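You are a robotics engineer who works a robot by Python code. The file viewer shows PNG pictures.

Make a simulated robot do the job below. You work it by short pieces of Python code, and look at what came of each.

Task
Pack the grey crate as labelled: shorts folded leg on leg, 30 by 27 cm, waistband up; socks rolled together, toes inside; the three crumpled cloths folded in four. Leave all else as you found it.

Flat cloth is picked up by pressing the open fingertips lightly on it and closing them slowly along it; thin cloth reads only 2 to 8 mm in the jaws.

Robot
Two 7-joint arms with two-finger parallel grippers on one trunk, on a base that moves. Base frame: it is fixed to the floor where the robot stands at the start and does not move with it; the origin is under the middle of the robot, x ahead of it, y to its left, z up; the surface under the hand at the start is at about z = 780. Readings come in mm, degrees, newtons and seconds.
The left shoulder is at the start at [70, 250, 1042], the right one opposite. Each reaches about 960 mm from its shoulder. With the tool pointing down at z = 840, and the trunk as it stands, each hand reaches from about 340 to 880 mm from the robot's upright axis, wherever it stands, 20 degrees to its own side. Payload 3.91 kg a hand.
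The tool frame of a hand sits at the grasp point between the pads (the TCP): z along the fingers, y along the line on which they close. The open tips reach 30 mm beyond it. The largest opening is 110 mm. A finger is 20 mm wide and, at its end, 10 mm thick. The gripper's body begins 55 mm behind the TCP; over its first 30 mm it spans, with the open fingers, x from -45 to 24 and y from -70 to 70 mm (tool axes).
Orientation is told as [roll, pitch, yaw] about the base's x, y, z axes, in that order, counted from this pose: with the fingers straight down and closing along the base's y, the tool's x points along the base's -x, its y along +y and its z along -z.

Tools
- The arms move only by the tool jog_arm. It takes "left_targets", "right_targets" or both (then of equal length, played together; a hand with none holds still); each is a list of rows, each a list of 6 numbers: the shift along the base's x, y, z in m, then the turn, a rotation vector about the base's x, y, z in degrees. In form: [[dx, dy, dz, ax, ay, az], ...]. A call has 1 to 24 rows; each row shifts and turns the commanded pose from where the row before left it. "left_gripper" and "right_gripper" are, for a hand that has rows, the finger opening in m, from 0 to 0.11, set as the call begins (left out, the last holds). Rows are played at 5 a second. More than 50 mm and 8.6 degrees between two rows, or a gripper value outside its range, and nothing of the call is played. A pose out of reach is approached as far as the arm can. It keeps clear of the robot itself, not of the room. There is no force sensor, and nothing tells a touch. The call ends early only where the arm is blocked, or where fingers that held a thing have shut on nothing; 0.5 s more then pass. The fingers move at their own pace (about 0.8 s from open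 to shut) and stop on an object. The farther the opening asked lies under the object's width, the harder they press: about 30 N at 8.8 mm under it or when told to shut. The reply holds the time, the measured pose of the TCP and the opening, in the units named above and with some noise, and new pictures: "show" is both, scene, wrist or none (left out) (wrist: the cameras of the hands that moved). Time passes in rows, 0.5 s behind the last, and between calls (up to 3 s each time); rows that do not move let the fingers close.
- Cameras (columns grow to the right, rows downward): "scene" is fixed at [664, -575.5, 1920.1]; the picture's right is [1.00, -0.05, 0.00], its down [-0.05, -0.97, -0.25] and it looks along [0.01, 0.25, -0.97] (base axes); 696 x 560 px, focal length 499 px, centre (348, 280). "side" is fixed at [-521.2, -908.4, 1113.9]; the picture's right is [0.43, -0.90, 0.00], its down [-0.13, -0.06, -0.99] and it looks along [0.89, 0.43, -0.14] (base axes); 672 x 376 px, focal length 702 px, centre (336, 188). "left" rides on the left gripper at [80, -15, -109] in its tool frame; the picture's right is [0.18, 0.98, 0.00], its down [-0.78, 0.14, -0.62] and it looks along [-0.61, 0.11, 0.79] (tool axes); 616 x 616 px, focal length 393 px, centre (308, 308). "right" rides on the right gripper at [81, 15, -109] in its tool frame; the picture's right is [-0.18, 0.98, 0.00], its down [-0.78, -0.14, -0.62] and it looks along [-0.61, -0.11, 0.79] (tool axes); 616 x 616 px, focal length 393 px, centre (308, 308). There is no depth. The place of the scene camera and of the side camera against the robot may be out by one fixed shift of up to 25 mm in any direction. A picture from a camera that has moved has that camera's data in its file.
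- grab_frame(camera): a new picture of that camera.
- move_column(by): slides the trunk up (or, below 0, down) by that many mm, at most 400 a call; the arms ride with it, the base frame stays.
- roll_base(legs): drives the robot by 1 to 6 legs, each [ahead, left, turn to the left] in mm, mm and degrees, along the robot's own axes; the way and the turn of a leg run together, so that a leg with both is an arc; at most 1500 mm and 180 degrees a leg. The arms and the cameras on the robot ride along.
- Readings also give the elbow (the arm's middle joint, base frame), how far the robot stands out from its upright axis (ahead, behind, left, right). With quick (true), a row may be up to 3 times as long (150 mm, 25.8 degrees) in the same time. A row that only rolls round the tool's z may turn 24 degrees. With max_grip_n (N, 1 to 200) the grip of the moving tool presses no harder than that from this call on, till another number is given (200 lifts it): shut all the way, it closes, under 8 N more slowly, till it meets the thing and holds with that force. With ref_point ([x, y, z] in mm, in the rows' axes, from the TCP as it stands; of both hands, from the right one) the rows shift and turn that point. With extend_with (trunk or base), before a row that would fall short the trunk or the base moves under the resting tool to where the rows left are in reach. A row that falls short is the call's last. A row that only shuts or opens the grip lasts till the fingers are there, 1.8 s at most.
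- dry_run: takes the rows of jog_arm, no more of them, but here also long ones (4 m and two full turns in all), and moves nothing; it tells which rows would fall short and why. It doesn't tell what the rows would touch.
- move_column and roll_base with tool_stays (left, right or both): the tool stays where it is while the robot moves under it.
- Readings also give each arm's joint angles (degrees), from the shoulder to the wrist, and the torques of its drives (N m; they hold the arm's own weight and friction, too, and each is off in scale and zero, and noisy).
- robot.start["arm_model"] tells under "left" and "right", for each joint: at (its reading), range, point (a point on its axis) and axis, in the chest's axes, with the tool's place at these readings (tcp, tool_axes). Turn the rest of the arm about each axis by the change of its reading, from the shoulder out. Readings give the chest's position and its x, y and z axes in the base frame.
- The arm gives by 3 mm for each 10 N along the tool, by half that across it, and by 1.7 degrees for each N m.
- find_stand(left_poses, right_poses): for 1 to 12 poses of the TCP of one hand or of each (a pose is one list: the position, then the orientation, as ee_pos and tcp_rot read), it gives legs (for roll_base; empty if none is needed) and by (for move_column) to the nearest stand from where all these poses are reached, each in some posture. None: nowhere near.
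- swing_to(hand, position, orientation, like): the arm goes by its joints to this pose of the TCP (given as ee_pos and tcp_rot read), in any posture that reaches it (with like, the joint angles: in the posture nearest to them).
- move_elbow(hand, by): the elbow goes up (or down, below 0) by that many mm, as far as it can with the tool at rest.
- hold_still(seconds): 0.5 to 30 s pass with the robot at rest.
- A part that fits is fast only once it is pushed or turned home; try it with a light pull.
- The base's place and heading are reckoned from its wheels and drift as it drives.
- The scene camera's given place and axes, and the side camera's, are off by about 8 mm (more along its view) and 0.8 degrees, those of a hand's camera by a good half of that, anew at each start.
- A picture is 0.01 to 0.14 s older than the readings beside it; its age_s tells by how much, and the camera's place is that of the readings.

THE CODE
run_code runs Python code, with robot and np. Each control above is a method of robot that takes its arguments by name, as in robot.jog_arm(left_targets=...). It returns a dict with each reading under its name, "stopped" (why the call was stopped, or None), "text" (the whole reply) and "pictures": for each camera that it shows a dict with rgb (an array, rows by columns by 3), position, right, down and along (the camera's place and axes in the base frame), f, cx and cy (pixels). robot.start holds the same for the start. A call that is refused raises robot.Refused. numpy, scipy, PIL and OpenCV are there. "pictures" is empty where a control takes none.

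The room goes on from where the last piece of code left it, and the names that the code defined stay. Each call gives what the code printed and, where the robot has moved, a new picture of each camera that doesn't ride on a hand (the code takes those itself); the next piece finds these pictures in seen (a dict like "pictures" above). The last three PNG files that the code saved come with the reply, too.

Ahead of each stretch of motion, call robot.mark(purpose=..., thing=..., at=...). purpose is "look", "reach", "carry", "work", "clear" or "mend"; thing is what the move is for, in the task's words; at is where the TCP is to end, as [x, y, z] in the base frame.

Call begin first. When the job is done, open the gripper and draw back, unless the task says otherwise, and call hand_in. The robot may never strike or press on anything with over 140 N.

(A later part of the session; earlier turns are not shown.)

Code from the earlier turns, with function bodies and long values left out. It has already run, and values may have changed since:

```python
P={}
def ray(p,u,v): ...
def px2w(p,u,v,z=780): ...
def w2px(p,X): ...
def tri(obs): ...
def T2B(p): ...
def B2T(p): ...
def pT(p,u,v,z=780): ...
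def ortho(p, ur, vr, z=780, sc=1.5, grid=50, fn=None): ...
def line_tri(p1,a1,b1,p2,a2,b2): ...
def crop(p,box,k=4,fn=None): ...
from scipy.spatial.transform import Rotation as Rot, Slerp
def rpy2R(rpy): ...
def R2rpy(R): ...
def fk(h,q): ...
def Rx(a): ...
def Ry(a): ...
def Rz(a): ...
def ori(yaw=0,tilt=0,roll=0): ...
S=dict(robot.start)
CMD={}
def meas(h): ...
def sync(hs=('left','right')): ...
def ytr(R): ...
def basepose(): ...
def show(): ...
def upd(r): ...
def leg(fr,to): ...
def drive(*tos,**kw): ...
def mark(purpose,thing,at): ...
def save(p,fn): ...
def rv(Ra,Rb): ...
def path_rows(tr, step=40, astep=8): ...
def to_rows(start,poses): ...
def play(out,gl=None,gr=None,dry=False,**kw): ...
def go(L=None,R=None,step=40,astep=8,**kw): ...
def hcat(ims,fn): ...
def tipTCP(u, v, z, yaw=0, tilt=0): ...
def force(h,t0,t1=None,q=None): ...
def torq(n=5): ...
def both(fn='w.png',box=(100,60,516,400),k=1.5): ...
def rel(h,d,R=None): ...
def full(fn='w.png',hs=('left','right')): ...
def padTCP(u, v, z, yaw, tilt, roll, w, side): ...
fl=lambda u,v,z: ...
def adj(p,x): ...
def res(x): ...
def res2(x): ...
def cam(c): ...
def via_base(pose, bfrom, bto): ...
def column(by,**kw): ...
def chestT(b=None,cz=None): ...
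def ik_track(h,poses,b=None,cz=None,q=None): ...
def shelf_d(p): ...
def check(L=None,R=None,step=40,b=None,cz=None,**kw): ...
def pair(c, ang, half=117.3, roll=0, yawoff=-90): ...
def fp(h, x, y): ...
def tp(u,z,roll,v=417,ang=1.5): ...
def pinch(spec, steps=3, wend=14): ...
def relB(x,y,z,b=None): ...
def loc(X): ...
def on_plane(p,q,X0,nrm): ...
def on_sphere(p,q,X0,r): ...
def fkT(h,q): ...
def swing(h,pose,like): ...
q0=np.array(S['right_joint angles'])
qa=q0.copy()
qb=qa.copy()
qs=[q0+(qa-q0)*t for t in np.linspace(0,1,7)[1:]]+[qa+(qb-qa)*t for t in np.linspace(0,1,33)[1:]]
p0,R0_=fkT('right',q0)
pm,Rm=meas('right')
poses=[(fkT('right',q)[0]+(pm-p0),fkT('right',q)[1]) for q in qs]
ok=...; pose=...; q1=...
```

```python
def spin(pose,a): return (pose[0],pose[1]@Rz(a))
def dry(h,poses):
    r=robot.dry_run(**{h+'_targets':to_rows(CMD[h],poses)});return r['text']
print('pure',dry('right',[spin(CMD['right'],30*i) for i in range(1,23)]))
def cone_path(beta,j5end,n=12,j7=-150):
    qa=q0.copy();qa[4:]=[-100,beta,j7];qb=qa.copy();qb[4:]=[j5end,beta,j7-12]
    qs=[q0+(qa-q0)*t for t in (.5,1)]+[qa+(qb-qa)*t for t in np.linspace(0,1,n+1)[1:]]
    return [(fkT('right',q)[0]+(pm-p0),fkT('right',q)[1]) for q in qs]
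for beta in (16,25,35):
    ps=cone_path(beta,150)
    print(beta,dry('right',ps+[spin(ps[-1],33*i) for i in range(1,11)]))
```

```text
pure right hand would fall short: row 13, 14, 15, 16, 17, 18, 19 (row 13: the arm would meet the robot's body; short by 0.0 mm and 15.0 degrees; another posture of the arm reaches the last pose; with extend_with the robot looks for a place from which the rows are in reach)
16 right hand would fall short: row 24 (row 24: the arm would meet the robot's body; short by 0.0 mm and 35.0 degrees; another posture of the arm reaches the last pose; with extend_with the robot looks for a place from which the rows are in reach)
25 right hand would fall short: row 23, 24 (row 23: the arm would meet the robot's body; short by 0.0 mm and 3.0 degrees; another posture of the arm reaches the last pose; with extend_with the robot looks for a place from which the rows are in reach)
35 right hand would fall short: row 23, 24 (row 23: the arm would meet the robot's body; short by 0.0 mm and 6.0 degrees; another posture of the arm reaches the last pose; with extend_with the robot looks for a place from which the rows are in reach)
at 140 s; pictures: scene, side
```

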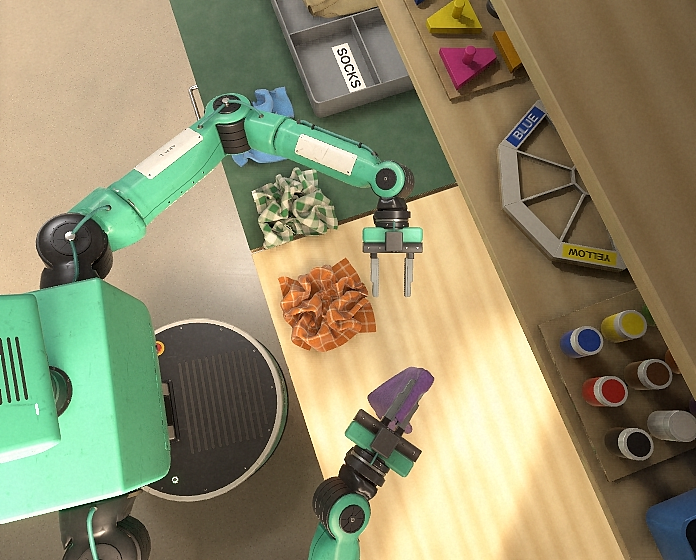

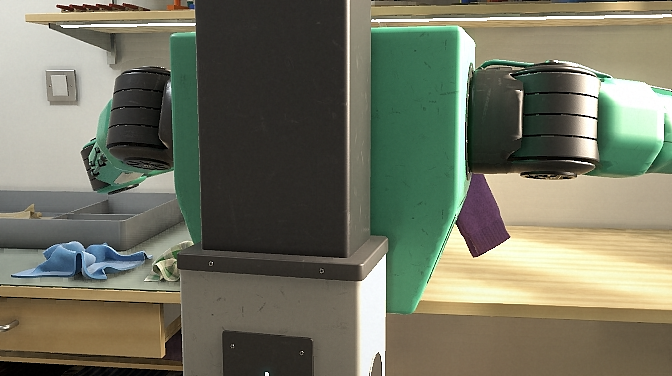

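```python
def jpath(h,targets,per=7.5):
    q=np.array(S[h+'_joint angles']);off=meas(h)[0]-fkT(h,q)[0];out=[]
    for t in targets:
        t=np.array([a if b is None else b for a,b in zip(q,t)],float)
        fine=[fkT(h,q+(t-q)*s_) for s_ in np.linspace(0,1,41)]
        ang=sum(np.degrees(np.linalg.norm(rv(a[1],b[1]))) for a,b in zip(fine[:-1],fine[1:]));dist=sum(np.linalg.norm(a[0]-b[0]) for a,b in zip(fine[:-1],fine[1:]))
        n=int(np.ceil(max(ang/per,dist/35,1)))
        out+=[(fkT(h,q+(t-q)*s_)[0]+off,fkT(h,q+(t-q)*s_)[1]) for s_ in np.linspace(0,1,n+1)[1:]];q=t
    return out
def azel(Rq): z=Rq[:,2];return round(np.degrees(np.arctan2(z[1],z[0]))),round(np.degrees(np.arcsin(z[2])))
ps=jpath('right',[[83,None,-79,122,-95,20,-150],[84,None,-84,116,10,20,-155]])
print([(p.round().tolist(),azel(Rq)) for p,Rq in ps[::4]+ps[-1:]])
mark('work','socks',ps[-1][0])
go(None,ps,astep=8.5);show();full()
```

```text
[([593.0, -743.0, 1098.0], (41, -7)), ([593.0, -733.0, 1060.0], (55, -14)), ([579.0, -724.0, 1056.0], (64, -13)), ([570.0, -719.0, 1068.0], (70, -7)), ([574.0, -723.0, 1090.0], (72, 2)), ([581.0, -728.0, 1102.0], (71, 6))]
t 144.7 base [  29.  -568.2   -4.8] chest z 1092.5 stopped None
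left [ 649.9 -530.1  999.8] [-107.4   69.8   -0.6] w 50.1 err [-0.1 -0.1 -0.2] elb [ 442. -104.  999.] q [71, 41, -65, 88, 137, -67, -67]
right [ 581.5 -728.6 1102.8] [-15.3 -35.5  97.6] w 6.6 err [ 0.1 -0.4  0.9] elb [  263. -1173.  1029.] q [72, 58, -68, 116, -13, 20, -135]
at 145 s; pictures: scene, side, w.png
```

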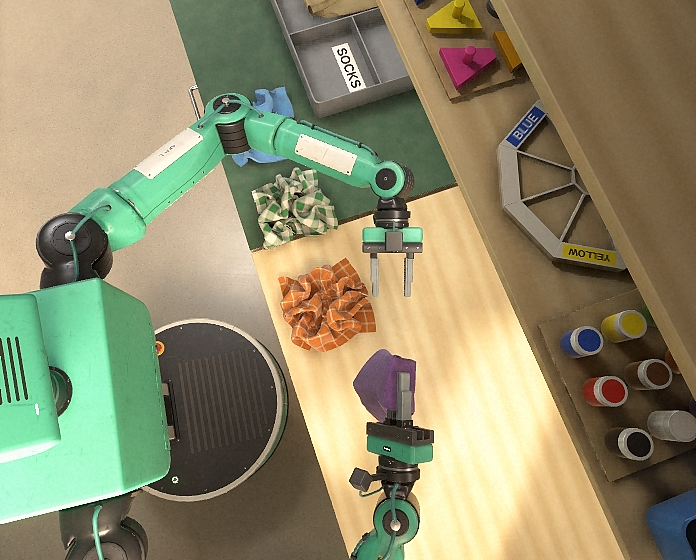

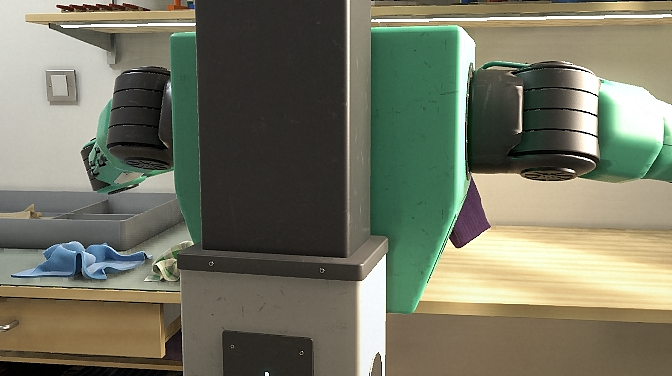

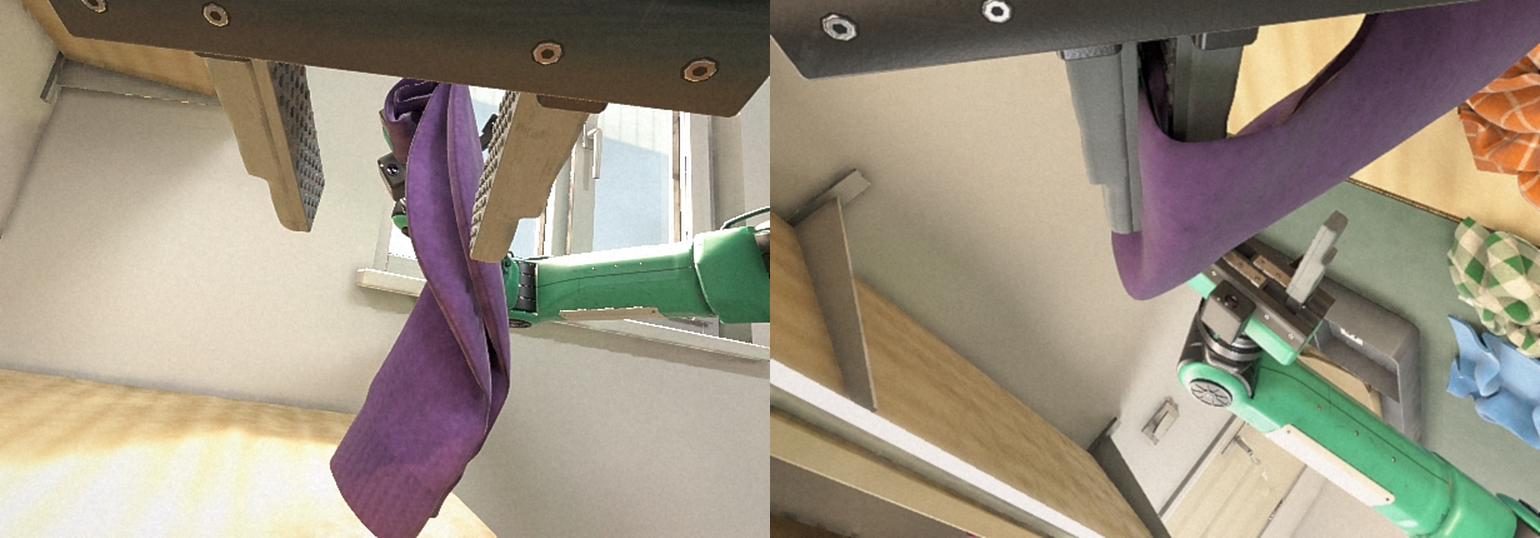

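```python
ps=jpath('right',[[72,None,-72,None,70,17,-150],[72,None,-76,None,148,18,-160]])
print([(p.round().tolist(),azel(Rq)) for p,Rq in ps[::4]+ps[-1:]])
mark('work','socks',ps[-1][0])
go(None,ps,astep=8.5);show();full()
crop(cam('scene'),(340,330,480,470),6,'o1.png')
```

```text
[([581.0, -729.0, 1110.0], (71, 9)), ([591.0, -739.0, 1132.0], (67, 18)), ([613.0, -756.0, 1139.0], (57, 23)), ([638.0, -772.0, 1128.0], (47, 22)), ([661.0, -787.0, 1100.0], (39, 17)), ([672.0, -793.0, 1070.0], (34, 10))]
t 149.7 base [  29.  -568.2   -4.8] chest z 1092.7 stopped None
left [ 650.1 -529.9  999.7] [-107.3   69.8   -0.7] w 50.1 err [ 0.1  0.1 -0.3] elb [ 442. -104.  999.] q [71, 41, -65, 88, 137, -67, -67]
right [ 672.  -793.8 1070.8] [124.1  -1.3 -99.7] w 6.6 err [-0.  -0.7  0.4] elb [  257. -1087.   851.] q [37, 39, -27, 116, 46, -23, -80]
at 151 s; pictures: scene, side, w.png, o1.png
```

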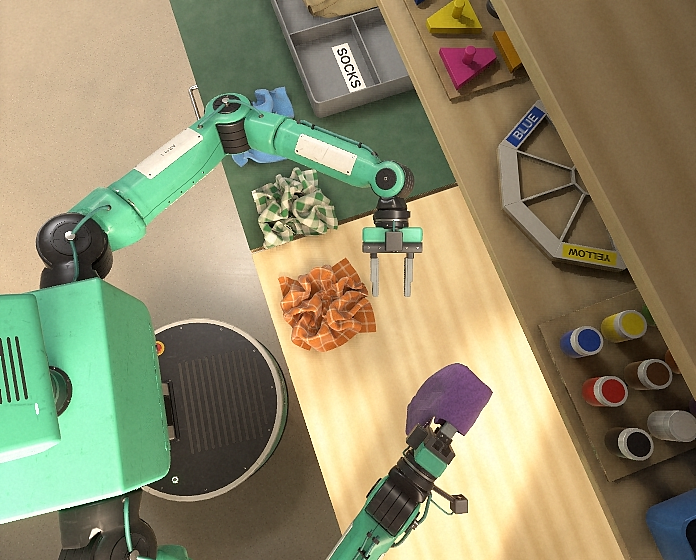

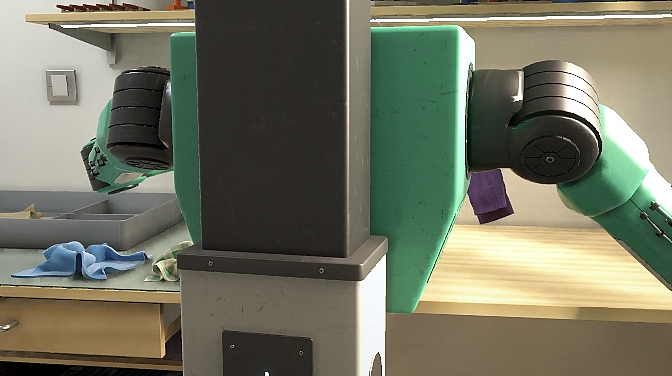

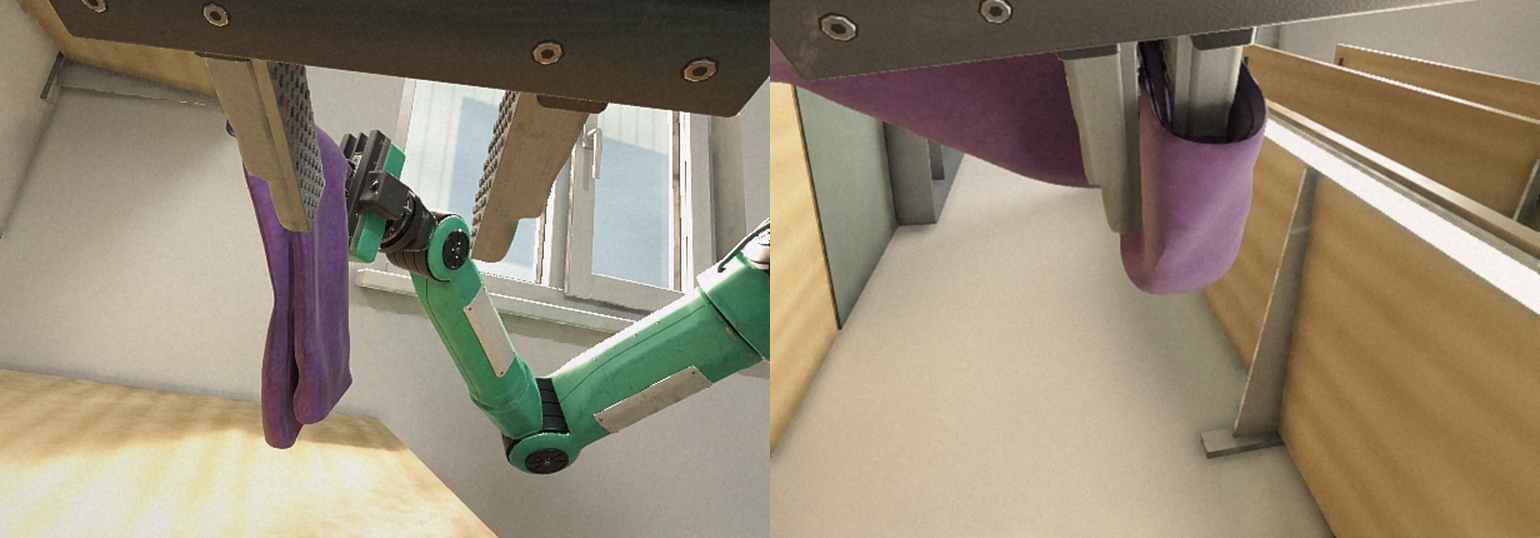

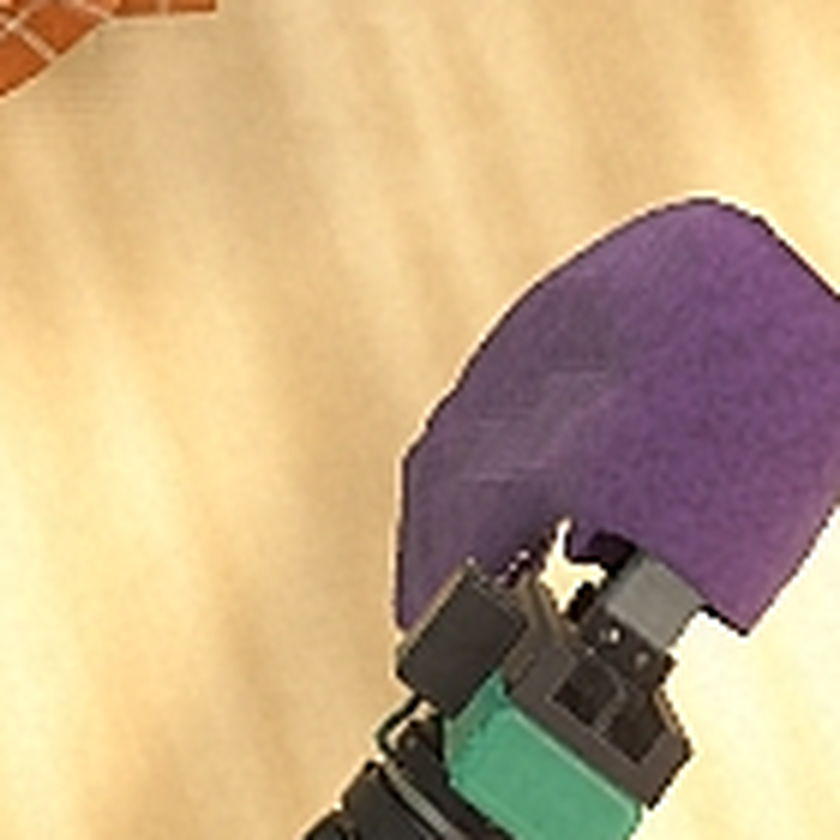

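```python
sdp=cam('side');scp=cam('scene')
hcat([crop(sdp,(450,155,540,240),8),crop(P['left'],(300,50,460,370),3).rotate(180)],'o1.png')
pR,RR=meas('right');print(pR,azel(RR),RR)
for n,a,b in(('c1',(480,224),fp('left',280,447)),('c2',(513,213),fp('left',351,385)),('c3',(475,214),fp('left',310,422))):
    X,e=tri([(sdp,*a),(P['left'],*b)]);print(n,B2T(X),e)
```

```text
[ 672.  -793.8 1070.8] (34, 10) [[ 0.6  0.2  0.8]
 [-0.8  0.1  0.6]
 [ 0.  -1.   0.2]]
c1 [ 638.5 -778.8  862. ] [array([-0.2,  0.7]), array([-0.1,  1.9])]
c2 [ 585.  -836.3  895.9] [array([ 0. , -0.1]), array([ 0. , -0.2])]
c3 [ 623.6 -767.9  883. ] [array([-0.3,  1.3]), array([-0.1,  3.7])]
at 154 s; pictures: o1.png
```

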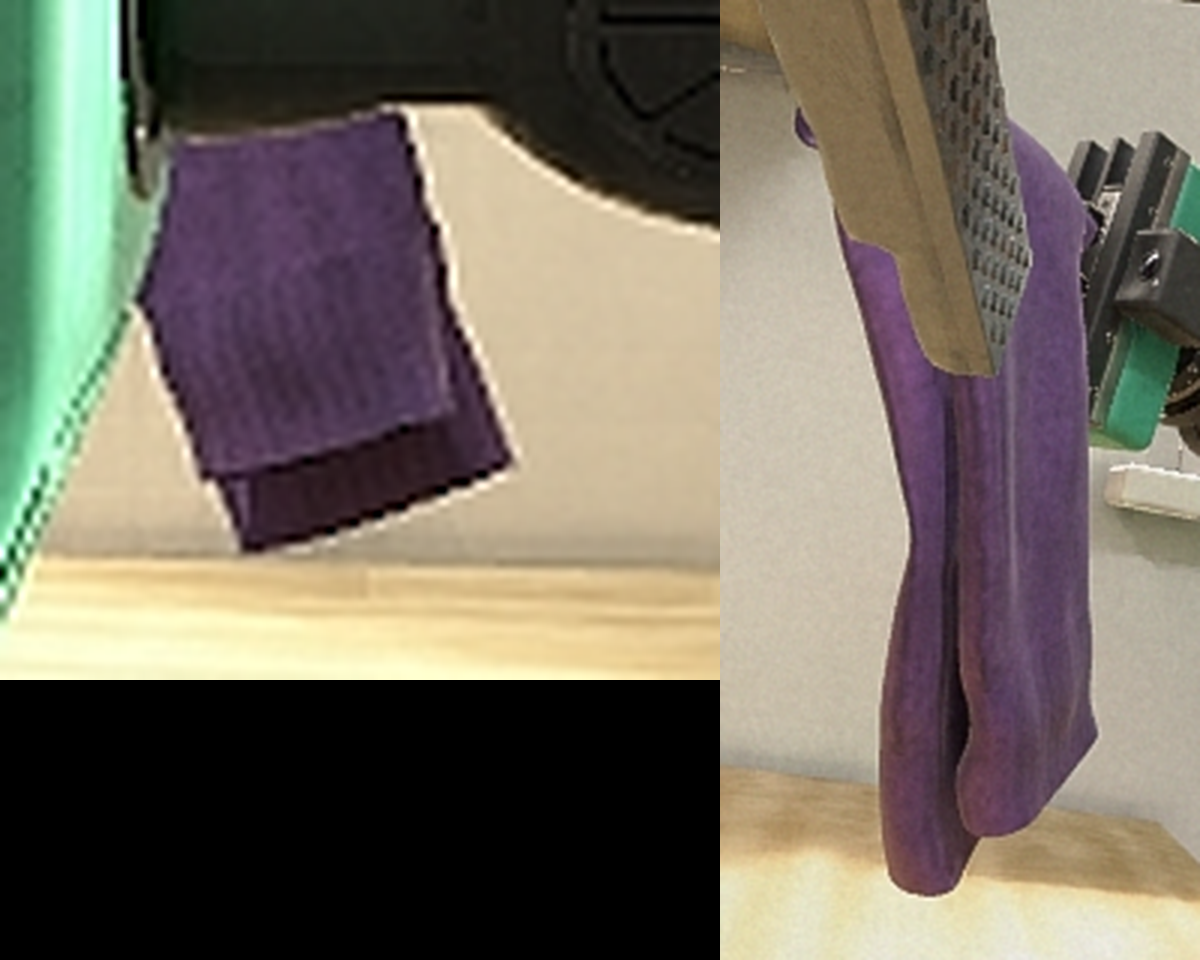

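```python
Gc=np.array([610,-795,924.]);Rg=ori(-133,82)
L=[(Gc-Rg[:,2]*150+[0,10,10],ori(-125,78)),(Gc-Rg[:,2]*90,Rg)]
check(L+[(Gc,Rg)],None)
mark('reach','socks',Gc)
go(L,None,gl=70);show();full()
```

```text
left n 10 ikerr 0 shelf: elb 359 wr 212 cam 314 | elb vmin -382 zmin 952 cam zmin 860 end [ 490. -382.  952.] | lim [96. 22. 79. 36. 21. 21. 81.] q [ 68.  -1. -68.  49. 141. -83. -88.]
dry 10 every row is in reach
t 159.6 base [  28.9 -568.1   -4.8] chest z 1092.2 stopped None
left [ 670.8 -729.8  936.5] [-132.5   82.2   -0.4] w 70.1 err [ 0. -0. -0.] elb [ 501. -364.  968.] q [71, 2, -64, 42, 141, -93, -89]
right [ 671.9 -794.  1070.5] [124.1  -1.4 -99.8] w 6.6 err [-0.2 -0.9  0.1] elb [  257. -1087.   850.] q [37, 39, -27, 116, 46, -23, -80]
at 160 s; pictures: scene, side, w.png
```

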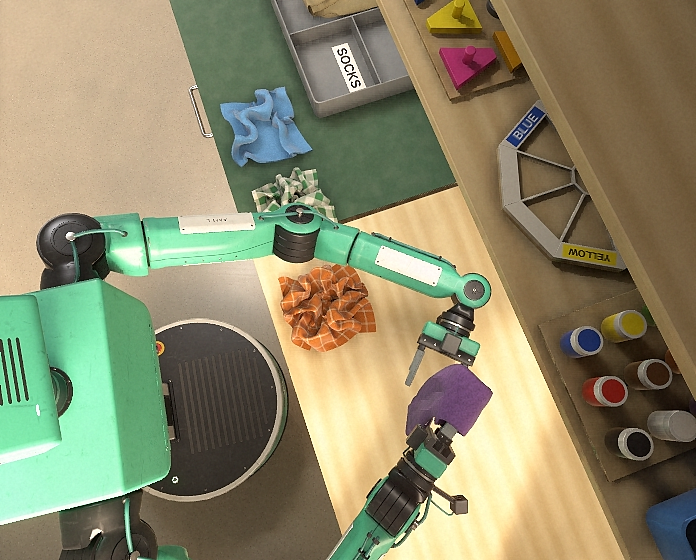

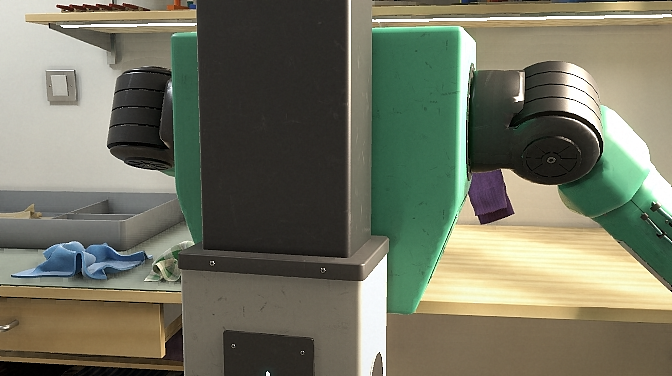

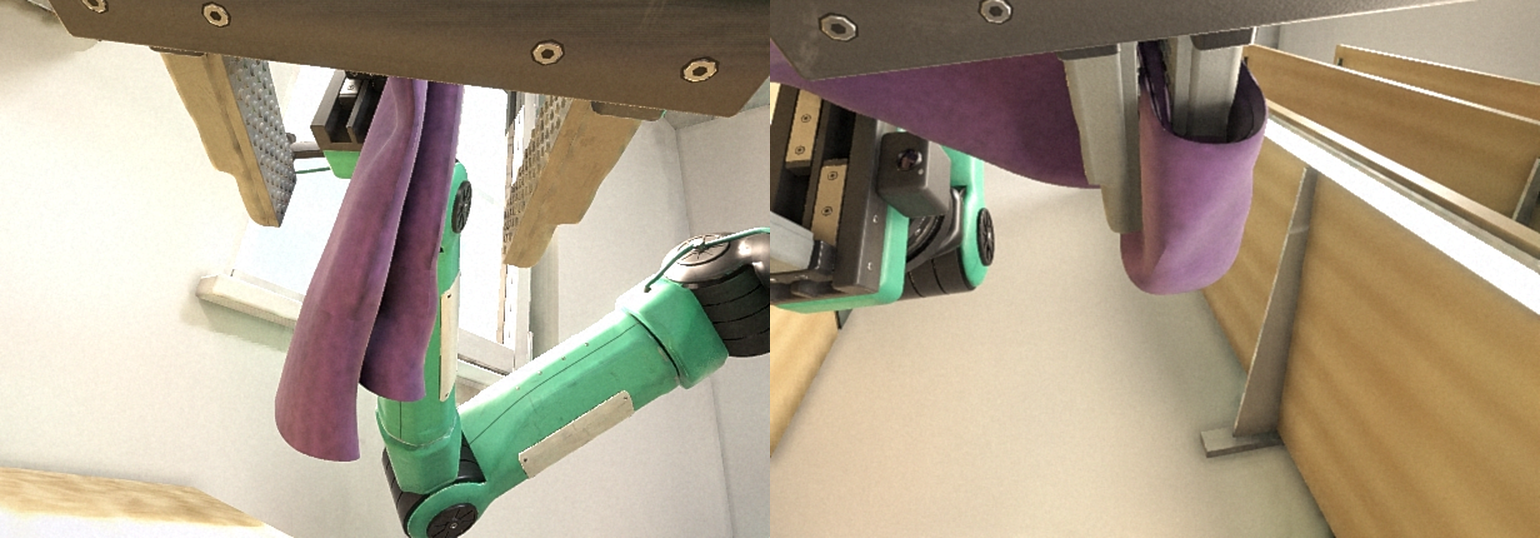

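```python
go([(Gc+[2,-2,0],Rg)],None,step=30)
go([rel('left',[0,0,0])],None,gl=0);show()
pR,RR=CMD['right']
def aim(R_,az,el):
    z=R_[:,2];t=np.array([np.cos(np.radians(el))*np.cos(np.radians(az)),np.cos(np.radians(el))*np.sin(np.radians(az)),np.sin(np.radians(el))])
    ax=np.cross(z,t);s_=np.linalg.norm(ax)
    return R_ if s_<1e-6 else Rot.from_rotvec(ax/s_*np.arctan2(s_,z@t)).as_matrix()@R_
R2=aim(RR,42,-3);ax2=R2[:,2];nn=Rz(42+90)@[1.,0,0];up2=np.cross(ax2,nn);print(up2)
Lp=Gc+[22,18,0];Lr=ori(-138,68)
Cc=Lp+up2*150-nn*25           # roll centre
Rp=Cc-ax2*25
print(Rp,pR)
L=[(Lp,Lr)];R=[(Rp,R2)]
check(L,R)
```

```text
t 165.7 base [  29.  -568.2   -4.8] chest z 1092.3 stopped None
left [ 611.2 -796.3  924.5] [-131.6   82.1   -1.4] w 4.6 err [-0.8  0.7  0.5] elb [ 489. -381.  940.] q [66, -1, -64, 52, 137, -83, -85]
right [ 671.9 -794.6 1070.1] [124.1  -1.4 -99.8] w 6.6 err [-0.2 -1.5 -0.3] elb [  257. -1087.   850.] q [37, 39, -27, 116, 46, -23, -80]
[0. 0. 1.]
[ 636.  -807.  1075.1] [ 672.1 -793.1 1070.4]
left n 2 ikerr 0 shelf: elb 365 wr 267 cam 372 | elb vmin -398 zmin 967 cam zmin 875 end [ 500. -398.  989.] | lim [96. 20. 78. 41. 30. 24. 84.] q [ 74.  -3. -69.  43. 131. -91. -88.]
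right n 2 ikerr 0 shelf: elb 599 wr 304 cam 223 | elb vmin -1156 zmin 897 cam zmin 1069 end [  237. -1156.   938.] | lim [107.  71. 110.  26.  93.  88.  84.] q [ 46.  55. -37. 118.  71. -27. -88.]
dry 2 every row is in reach
at 166 s; pictures: scene, side
```

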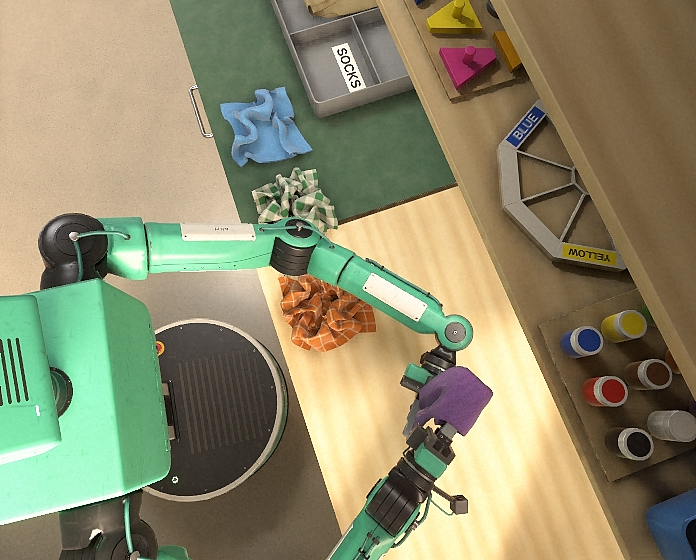

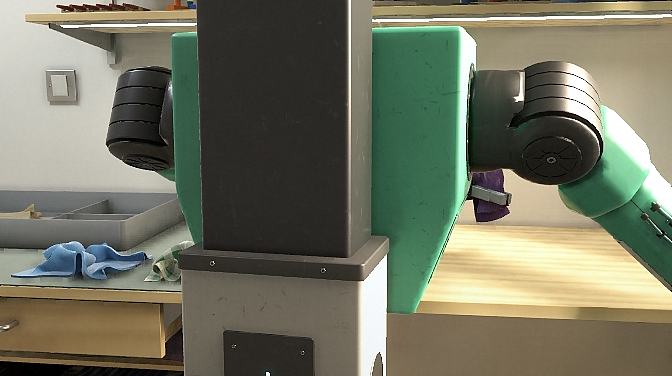

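```python
mark('work','socks',Rp)
go(L,R,step=15,astep=4);show();full()
def toolpx(h,pts):
    p,Rr=meas(h);return w2px(P[h],np.array([T2B(p+Rr@np.array(x,float)) for x in pts]))
crop(cam('scene'),(370,340,490,470),6,'o1.png')
```

```text
t 168.2 base [  29.  -568.2   -4.8] chest z 1092.3 stopped None
left [ 631.9 -777.   924.3] [-138.    68.2    0.2] w 4.6 err [-0.1  0.   0.3] elb [ 502. -389.  984.] q [73, -2, -68, 47, 131, -90, -86]
right [ 636.6 -807.4 1075.5] [132.1  -1.7 -86.9] w 6.6 err [ 0.6 -0.3  0.4] elb [  238. -1155.   935.] q [46, 54, -36, 119, 70, -28, -87]
at 168 s; pictures: scene, side, w.png, o1.png
```

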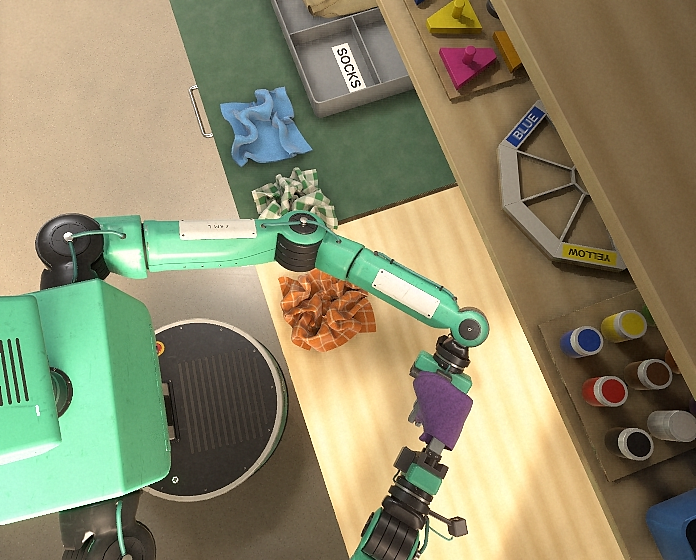

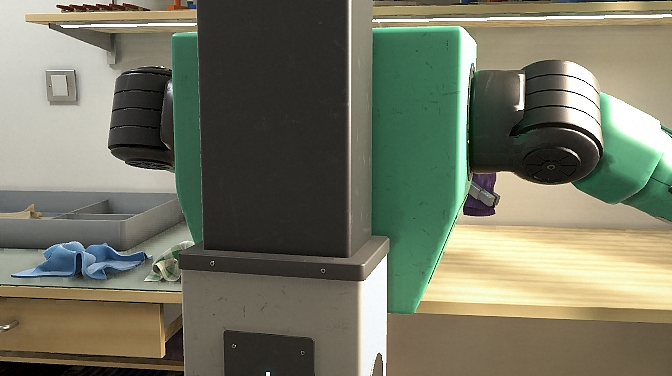

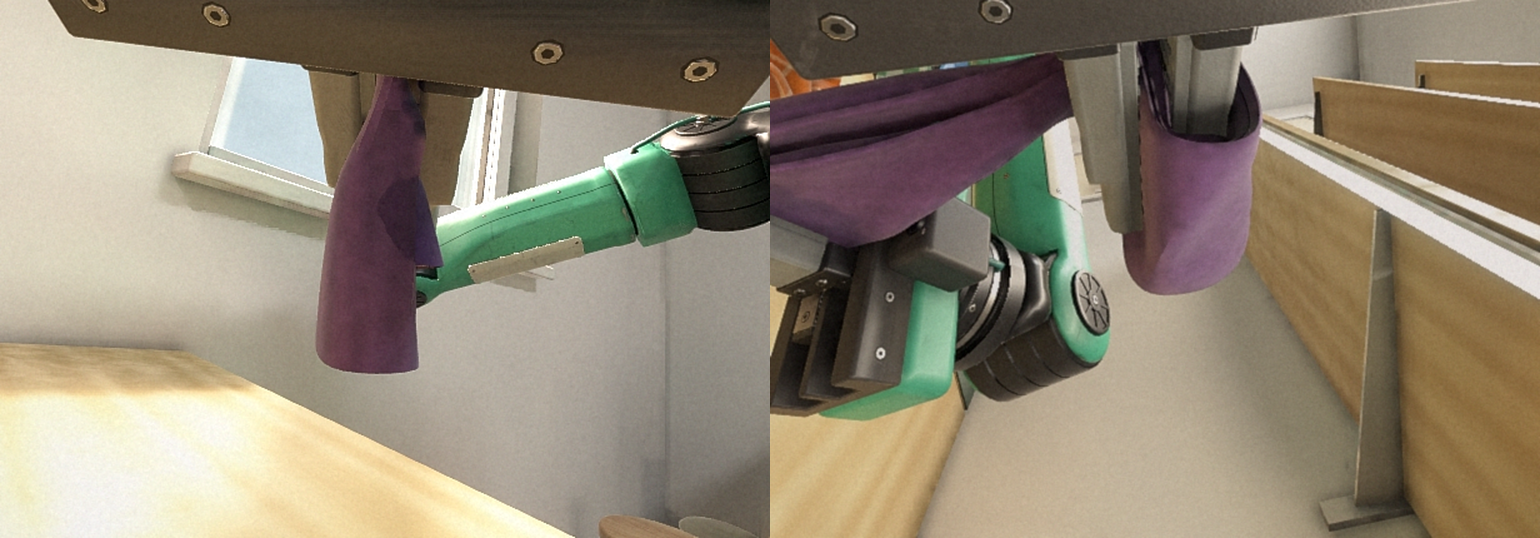

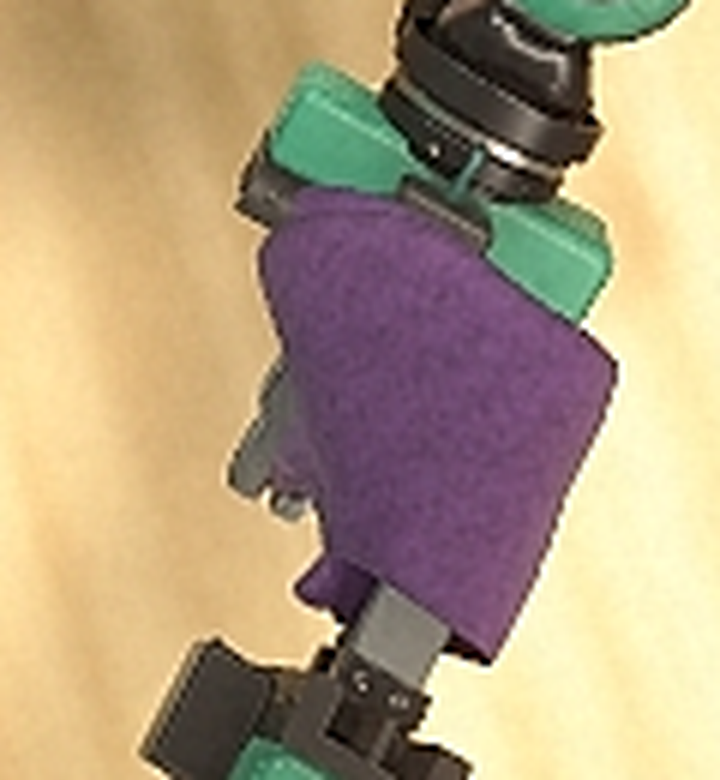

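```python
def wind(deg,rise,tilt=None,n=None):
    n=n or int(np.ceil(abs(deg)/14));pl_,Rl_=CMD['left'];Rt_=Rl_ if tilt is None else ori(-138,tilt);r_=rv(Rl_,Rt_)
    out={'right':[spin(CMD['right'],deg*i/n) for i in range(1,n+1)]}
    if rise is not None: out['left']=[(pl_+np.array(rise,float)*i/n,Rot.from_rotvec(r_*i/n).as_matrix()@Rl_) for i in range(1,n+1)]
    return play(out)
wind(140,up2*46,78);show();full()
crop(cam('scene'),(370,340,490,470),6,'o1.png')
```

```text
t 170.7 base [  29.  -568.2   -4.8] chest z 1091.9 stopped None
left [ 633.2 -774.9  970.1] [-136.    77.8   -1.8] w 4.6 err [-0.5  0.5  0.2] elb [ 503. -390.  985.] q [73, -2, -64, 46, 138, -92, -84]
right [ 637.3 -806.9 1075. ] [-45.3  41.5  86.1] w 6.6 err [ 1.3  0.1 -0.1] elb [  262. -1057.   825.] q [34, 33, -12, 119, 68, -51, 40]
at 172 s; pictures: scene, side, w.png, o1.png
```

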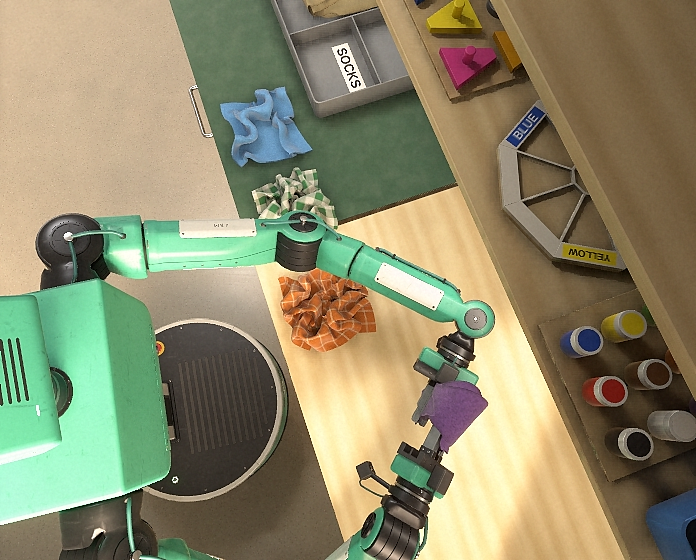

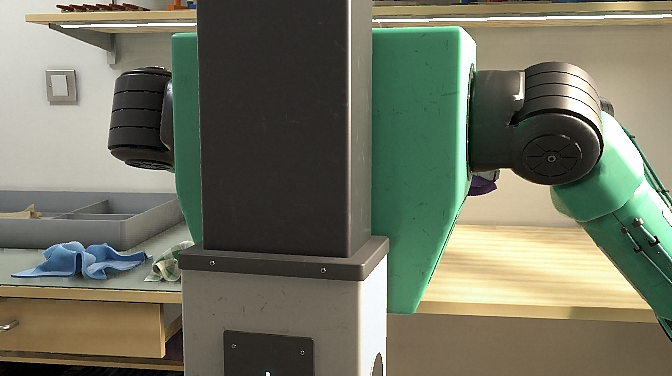

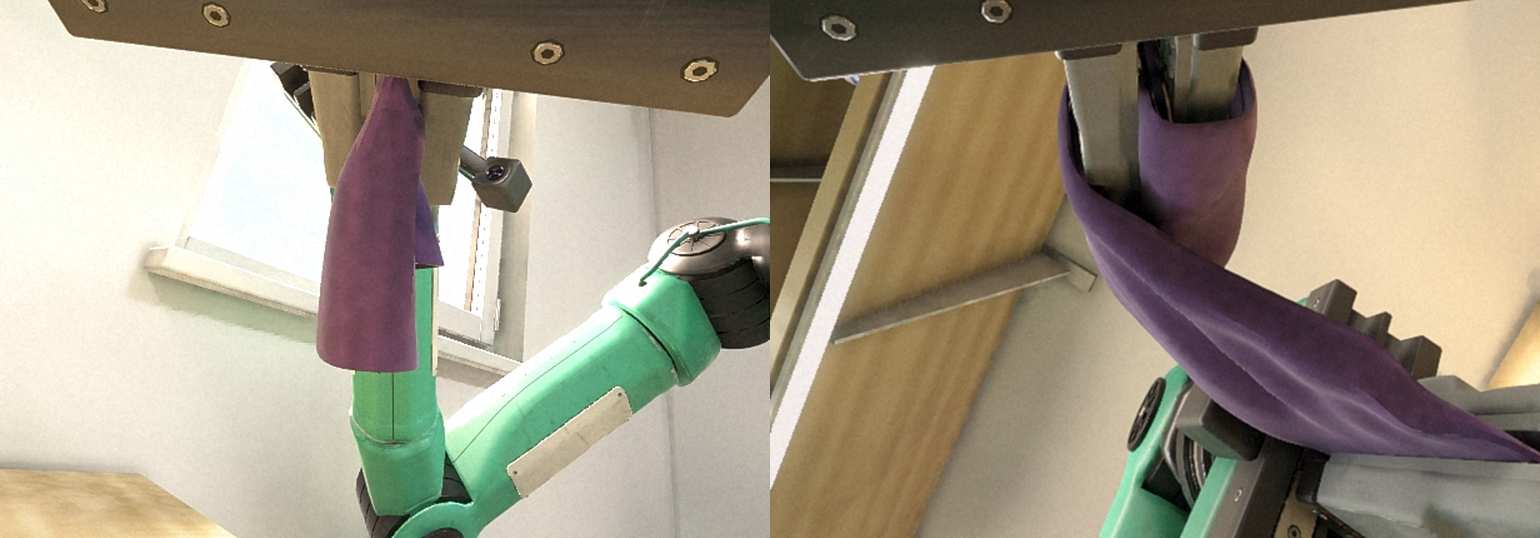

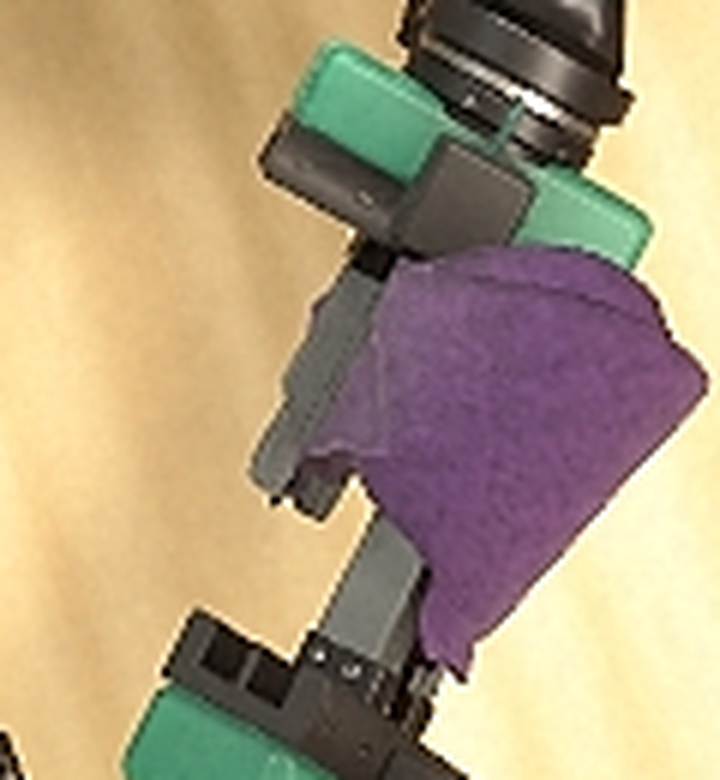

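```python
wind(-70,-up2*22-ax2*42,80);show();full()
crop(cam('scene'),(370,340,490,470),6,'o1.png')
```

```text
t 174.8 base [  29.  -568.2   -4.8] chest z 1091.9 stopped None
left [ 601.5 -803.7  950.4] [-138.3   79.8    0.4] w 4.6 err [-0.3  0.5  0.2] elb [ 493. -398.  960.] q [69, -3, -64, 50, 136, -87, -84]
right [ 636.5 -807.9 1074.9] [123.9  68.2 -81.4] w 6.6 err [ 0.5 -0.8 -0.2] elb [  248. -1115.   877.] q [39, 45, -22, 119, 70, -39, -24]
at 176 s; pictures: scene, side, w.png, o1.png
```

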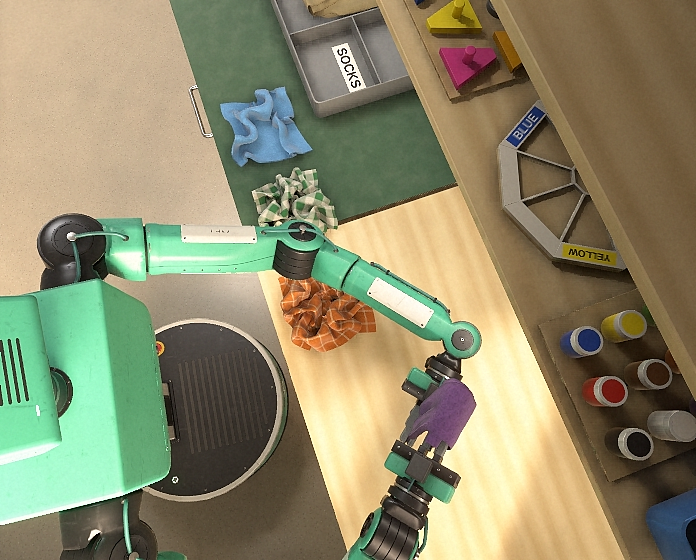

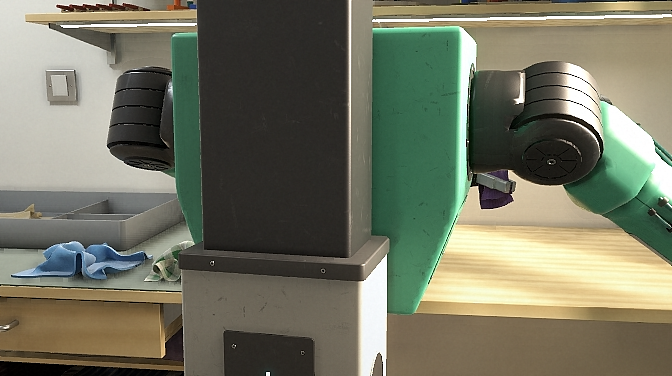

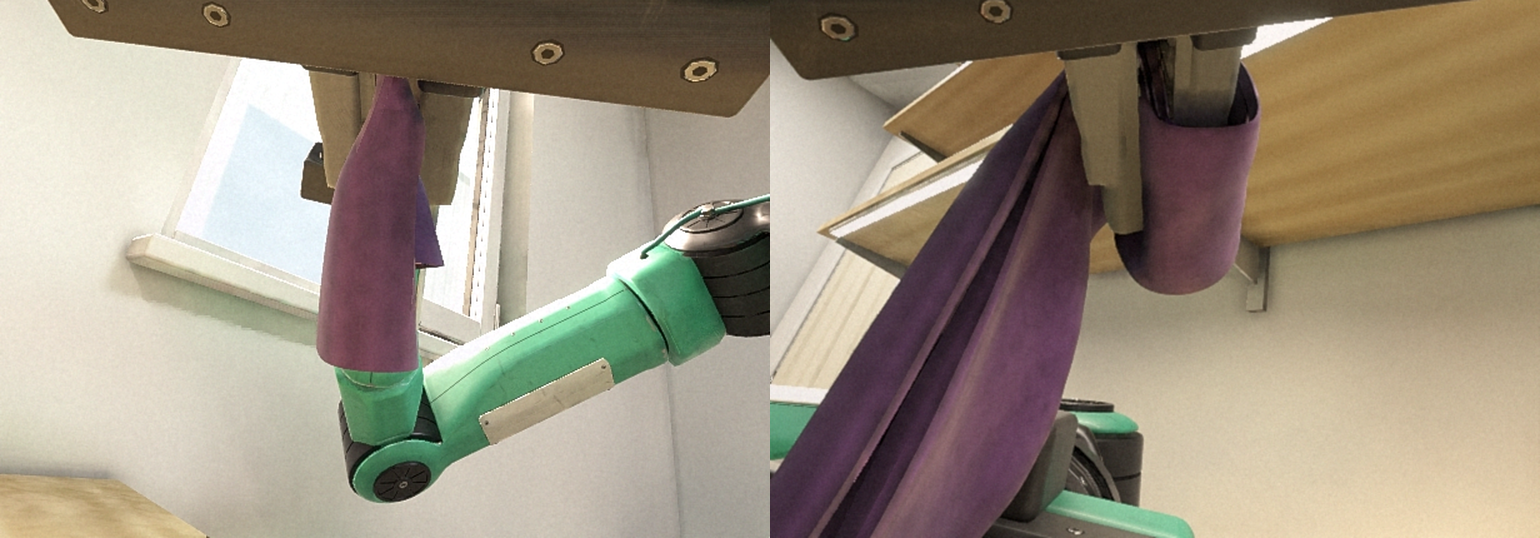

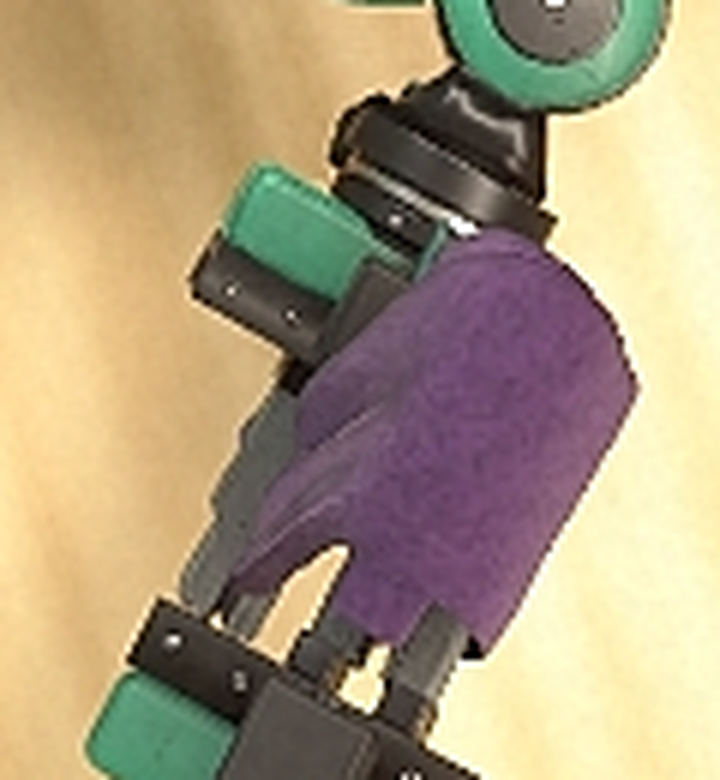

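```python
wind(100,up2*30+ax2*4,84);show();full()
crop(cam('scene'),(370,340,490,470),6,'o1.png')
```

```text
t 181.4 base [  29.  -568.2   -4.8] chest z 1092.4 stopped None
left [ 606.1 -800.3  980.2] [-139.3   83.7    1.1] w 4.6 err [0.2 0.2 0.3] elb [ 497. -397.  969.] q [71, -3, -63, 50, 140, -88, -83]
right [ 636.8 -807.6 1075. ] [-47.4  11.9  87. ] w 6.6 err [ 0.8 -0.6 -0.1] elb [  268. -1030.   807.] q [33, 28, -8, 119, 67, -55, 67]
at 181 s; pictures: scene, side, w.png, o1.png
```

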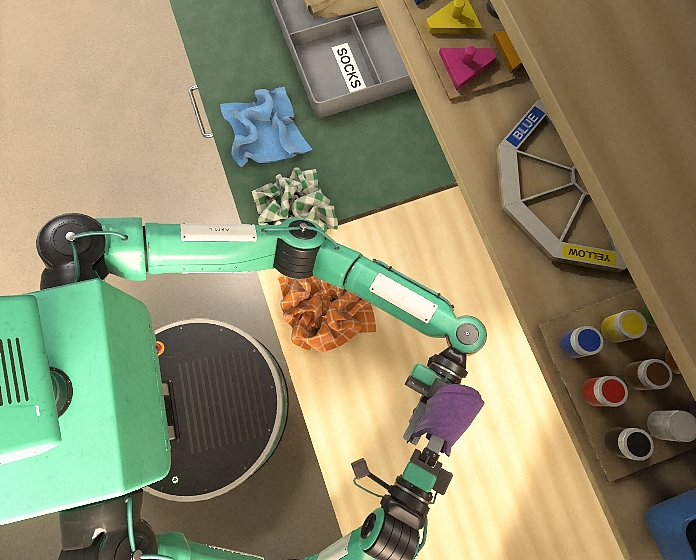

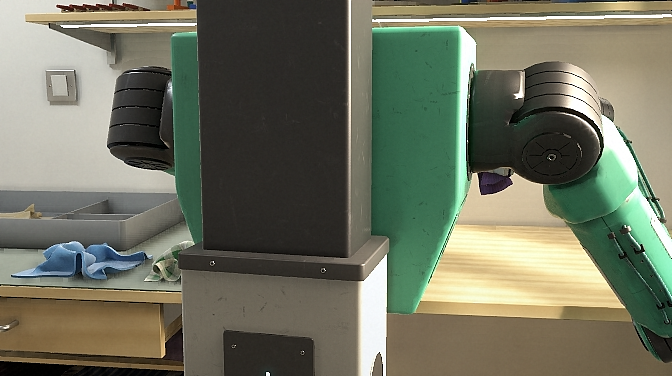

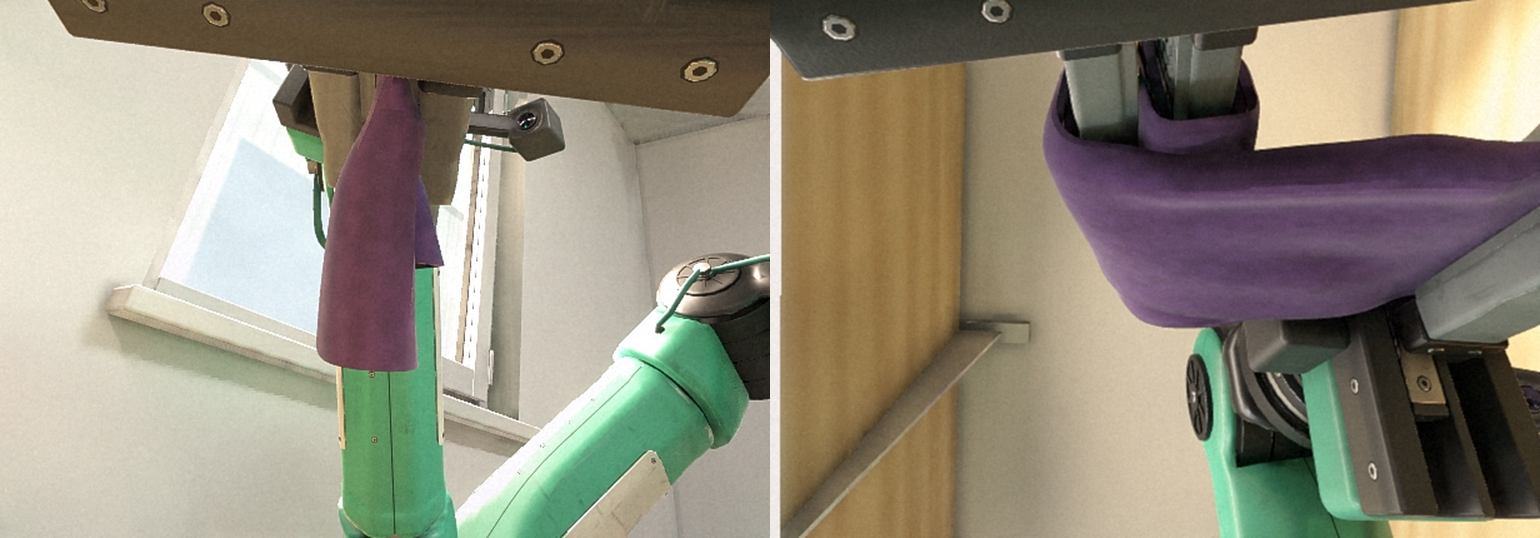

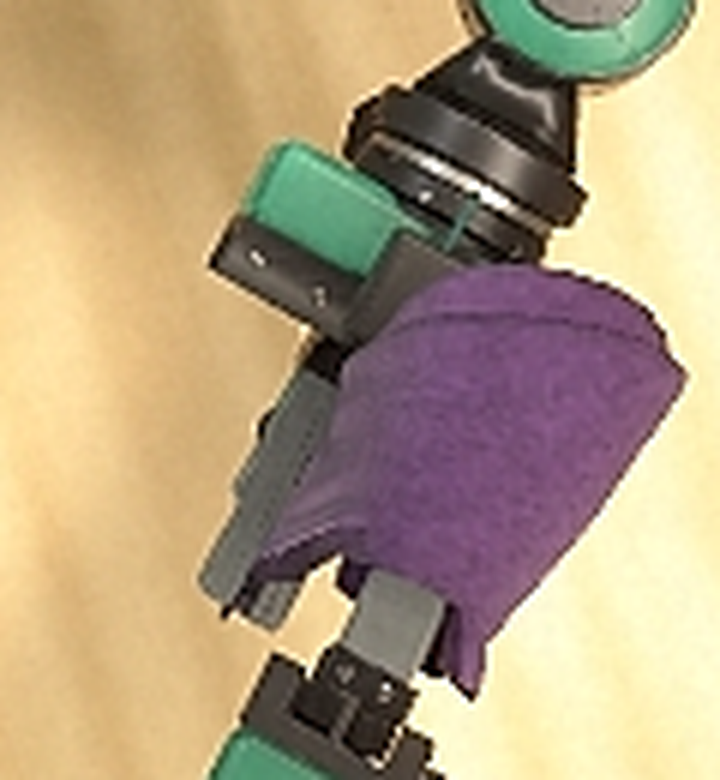

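```python
print(dry('right',[spin(CMD['right'],15*i) for i in range(1,13)]))
n=7
play({'right':[spin(CMD['right'],95*i/n) for i in range(1,n+1)],'left':[rel('left',[0,0,0])]*n},gl=12);show();full()
crop(cam('scene'),(370,340,490,470),6,'o1.png')
```

```text
right hand would fall short: row 10, 11, 12 (row 10: the arm would meet the robot's body; short by 0.0 mm and 17.0 degrees; another posture of the arm reaches the last pose; with extend_with the robot looks for a place from which the rows are in reach)
t 183.5 base [  29.  -568.2   -4.8] chest z 1091.7 stopped None
left [ 605.8 -800.2  979.8] [-137.6   84.2   -0.5] w 11.5 err [-0.1  0.3 -0.1] elb [ 497. -398.  967.] q [70, -3, -62, 50, 140, -88, -83]
right [ 635.8 -807.7 1075.7] [-73.4 -82.6  64.6] w 6.6 err [-0.2 -0.6  0.6] elb [ 299. -918.  771.] q [33, 10, 5, 119, 61, -73, 153]
at 184 s; pictures: scene, side, w.png, o1.png
```

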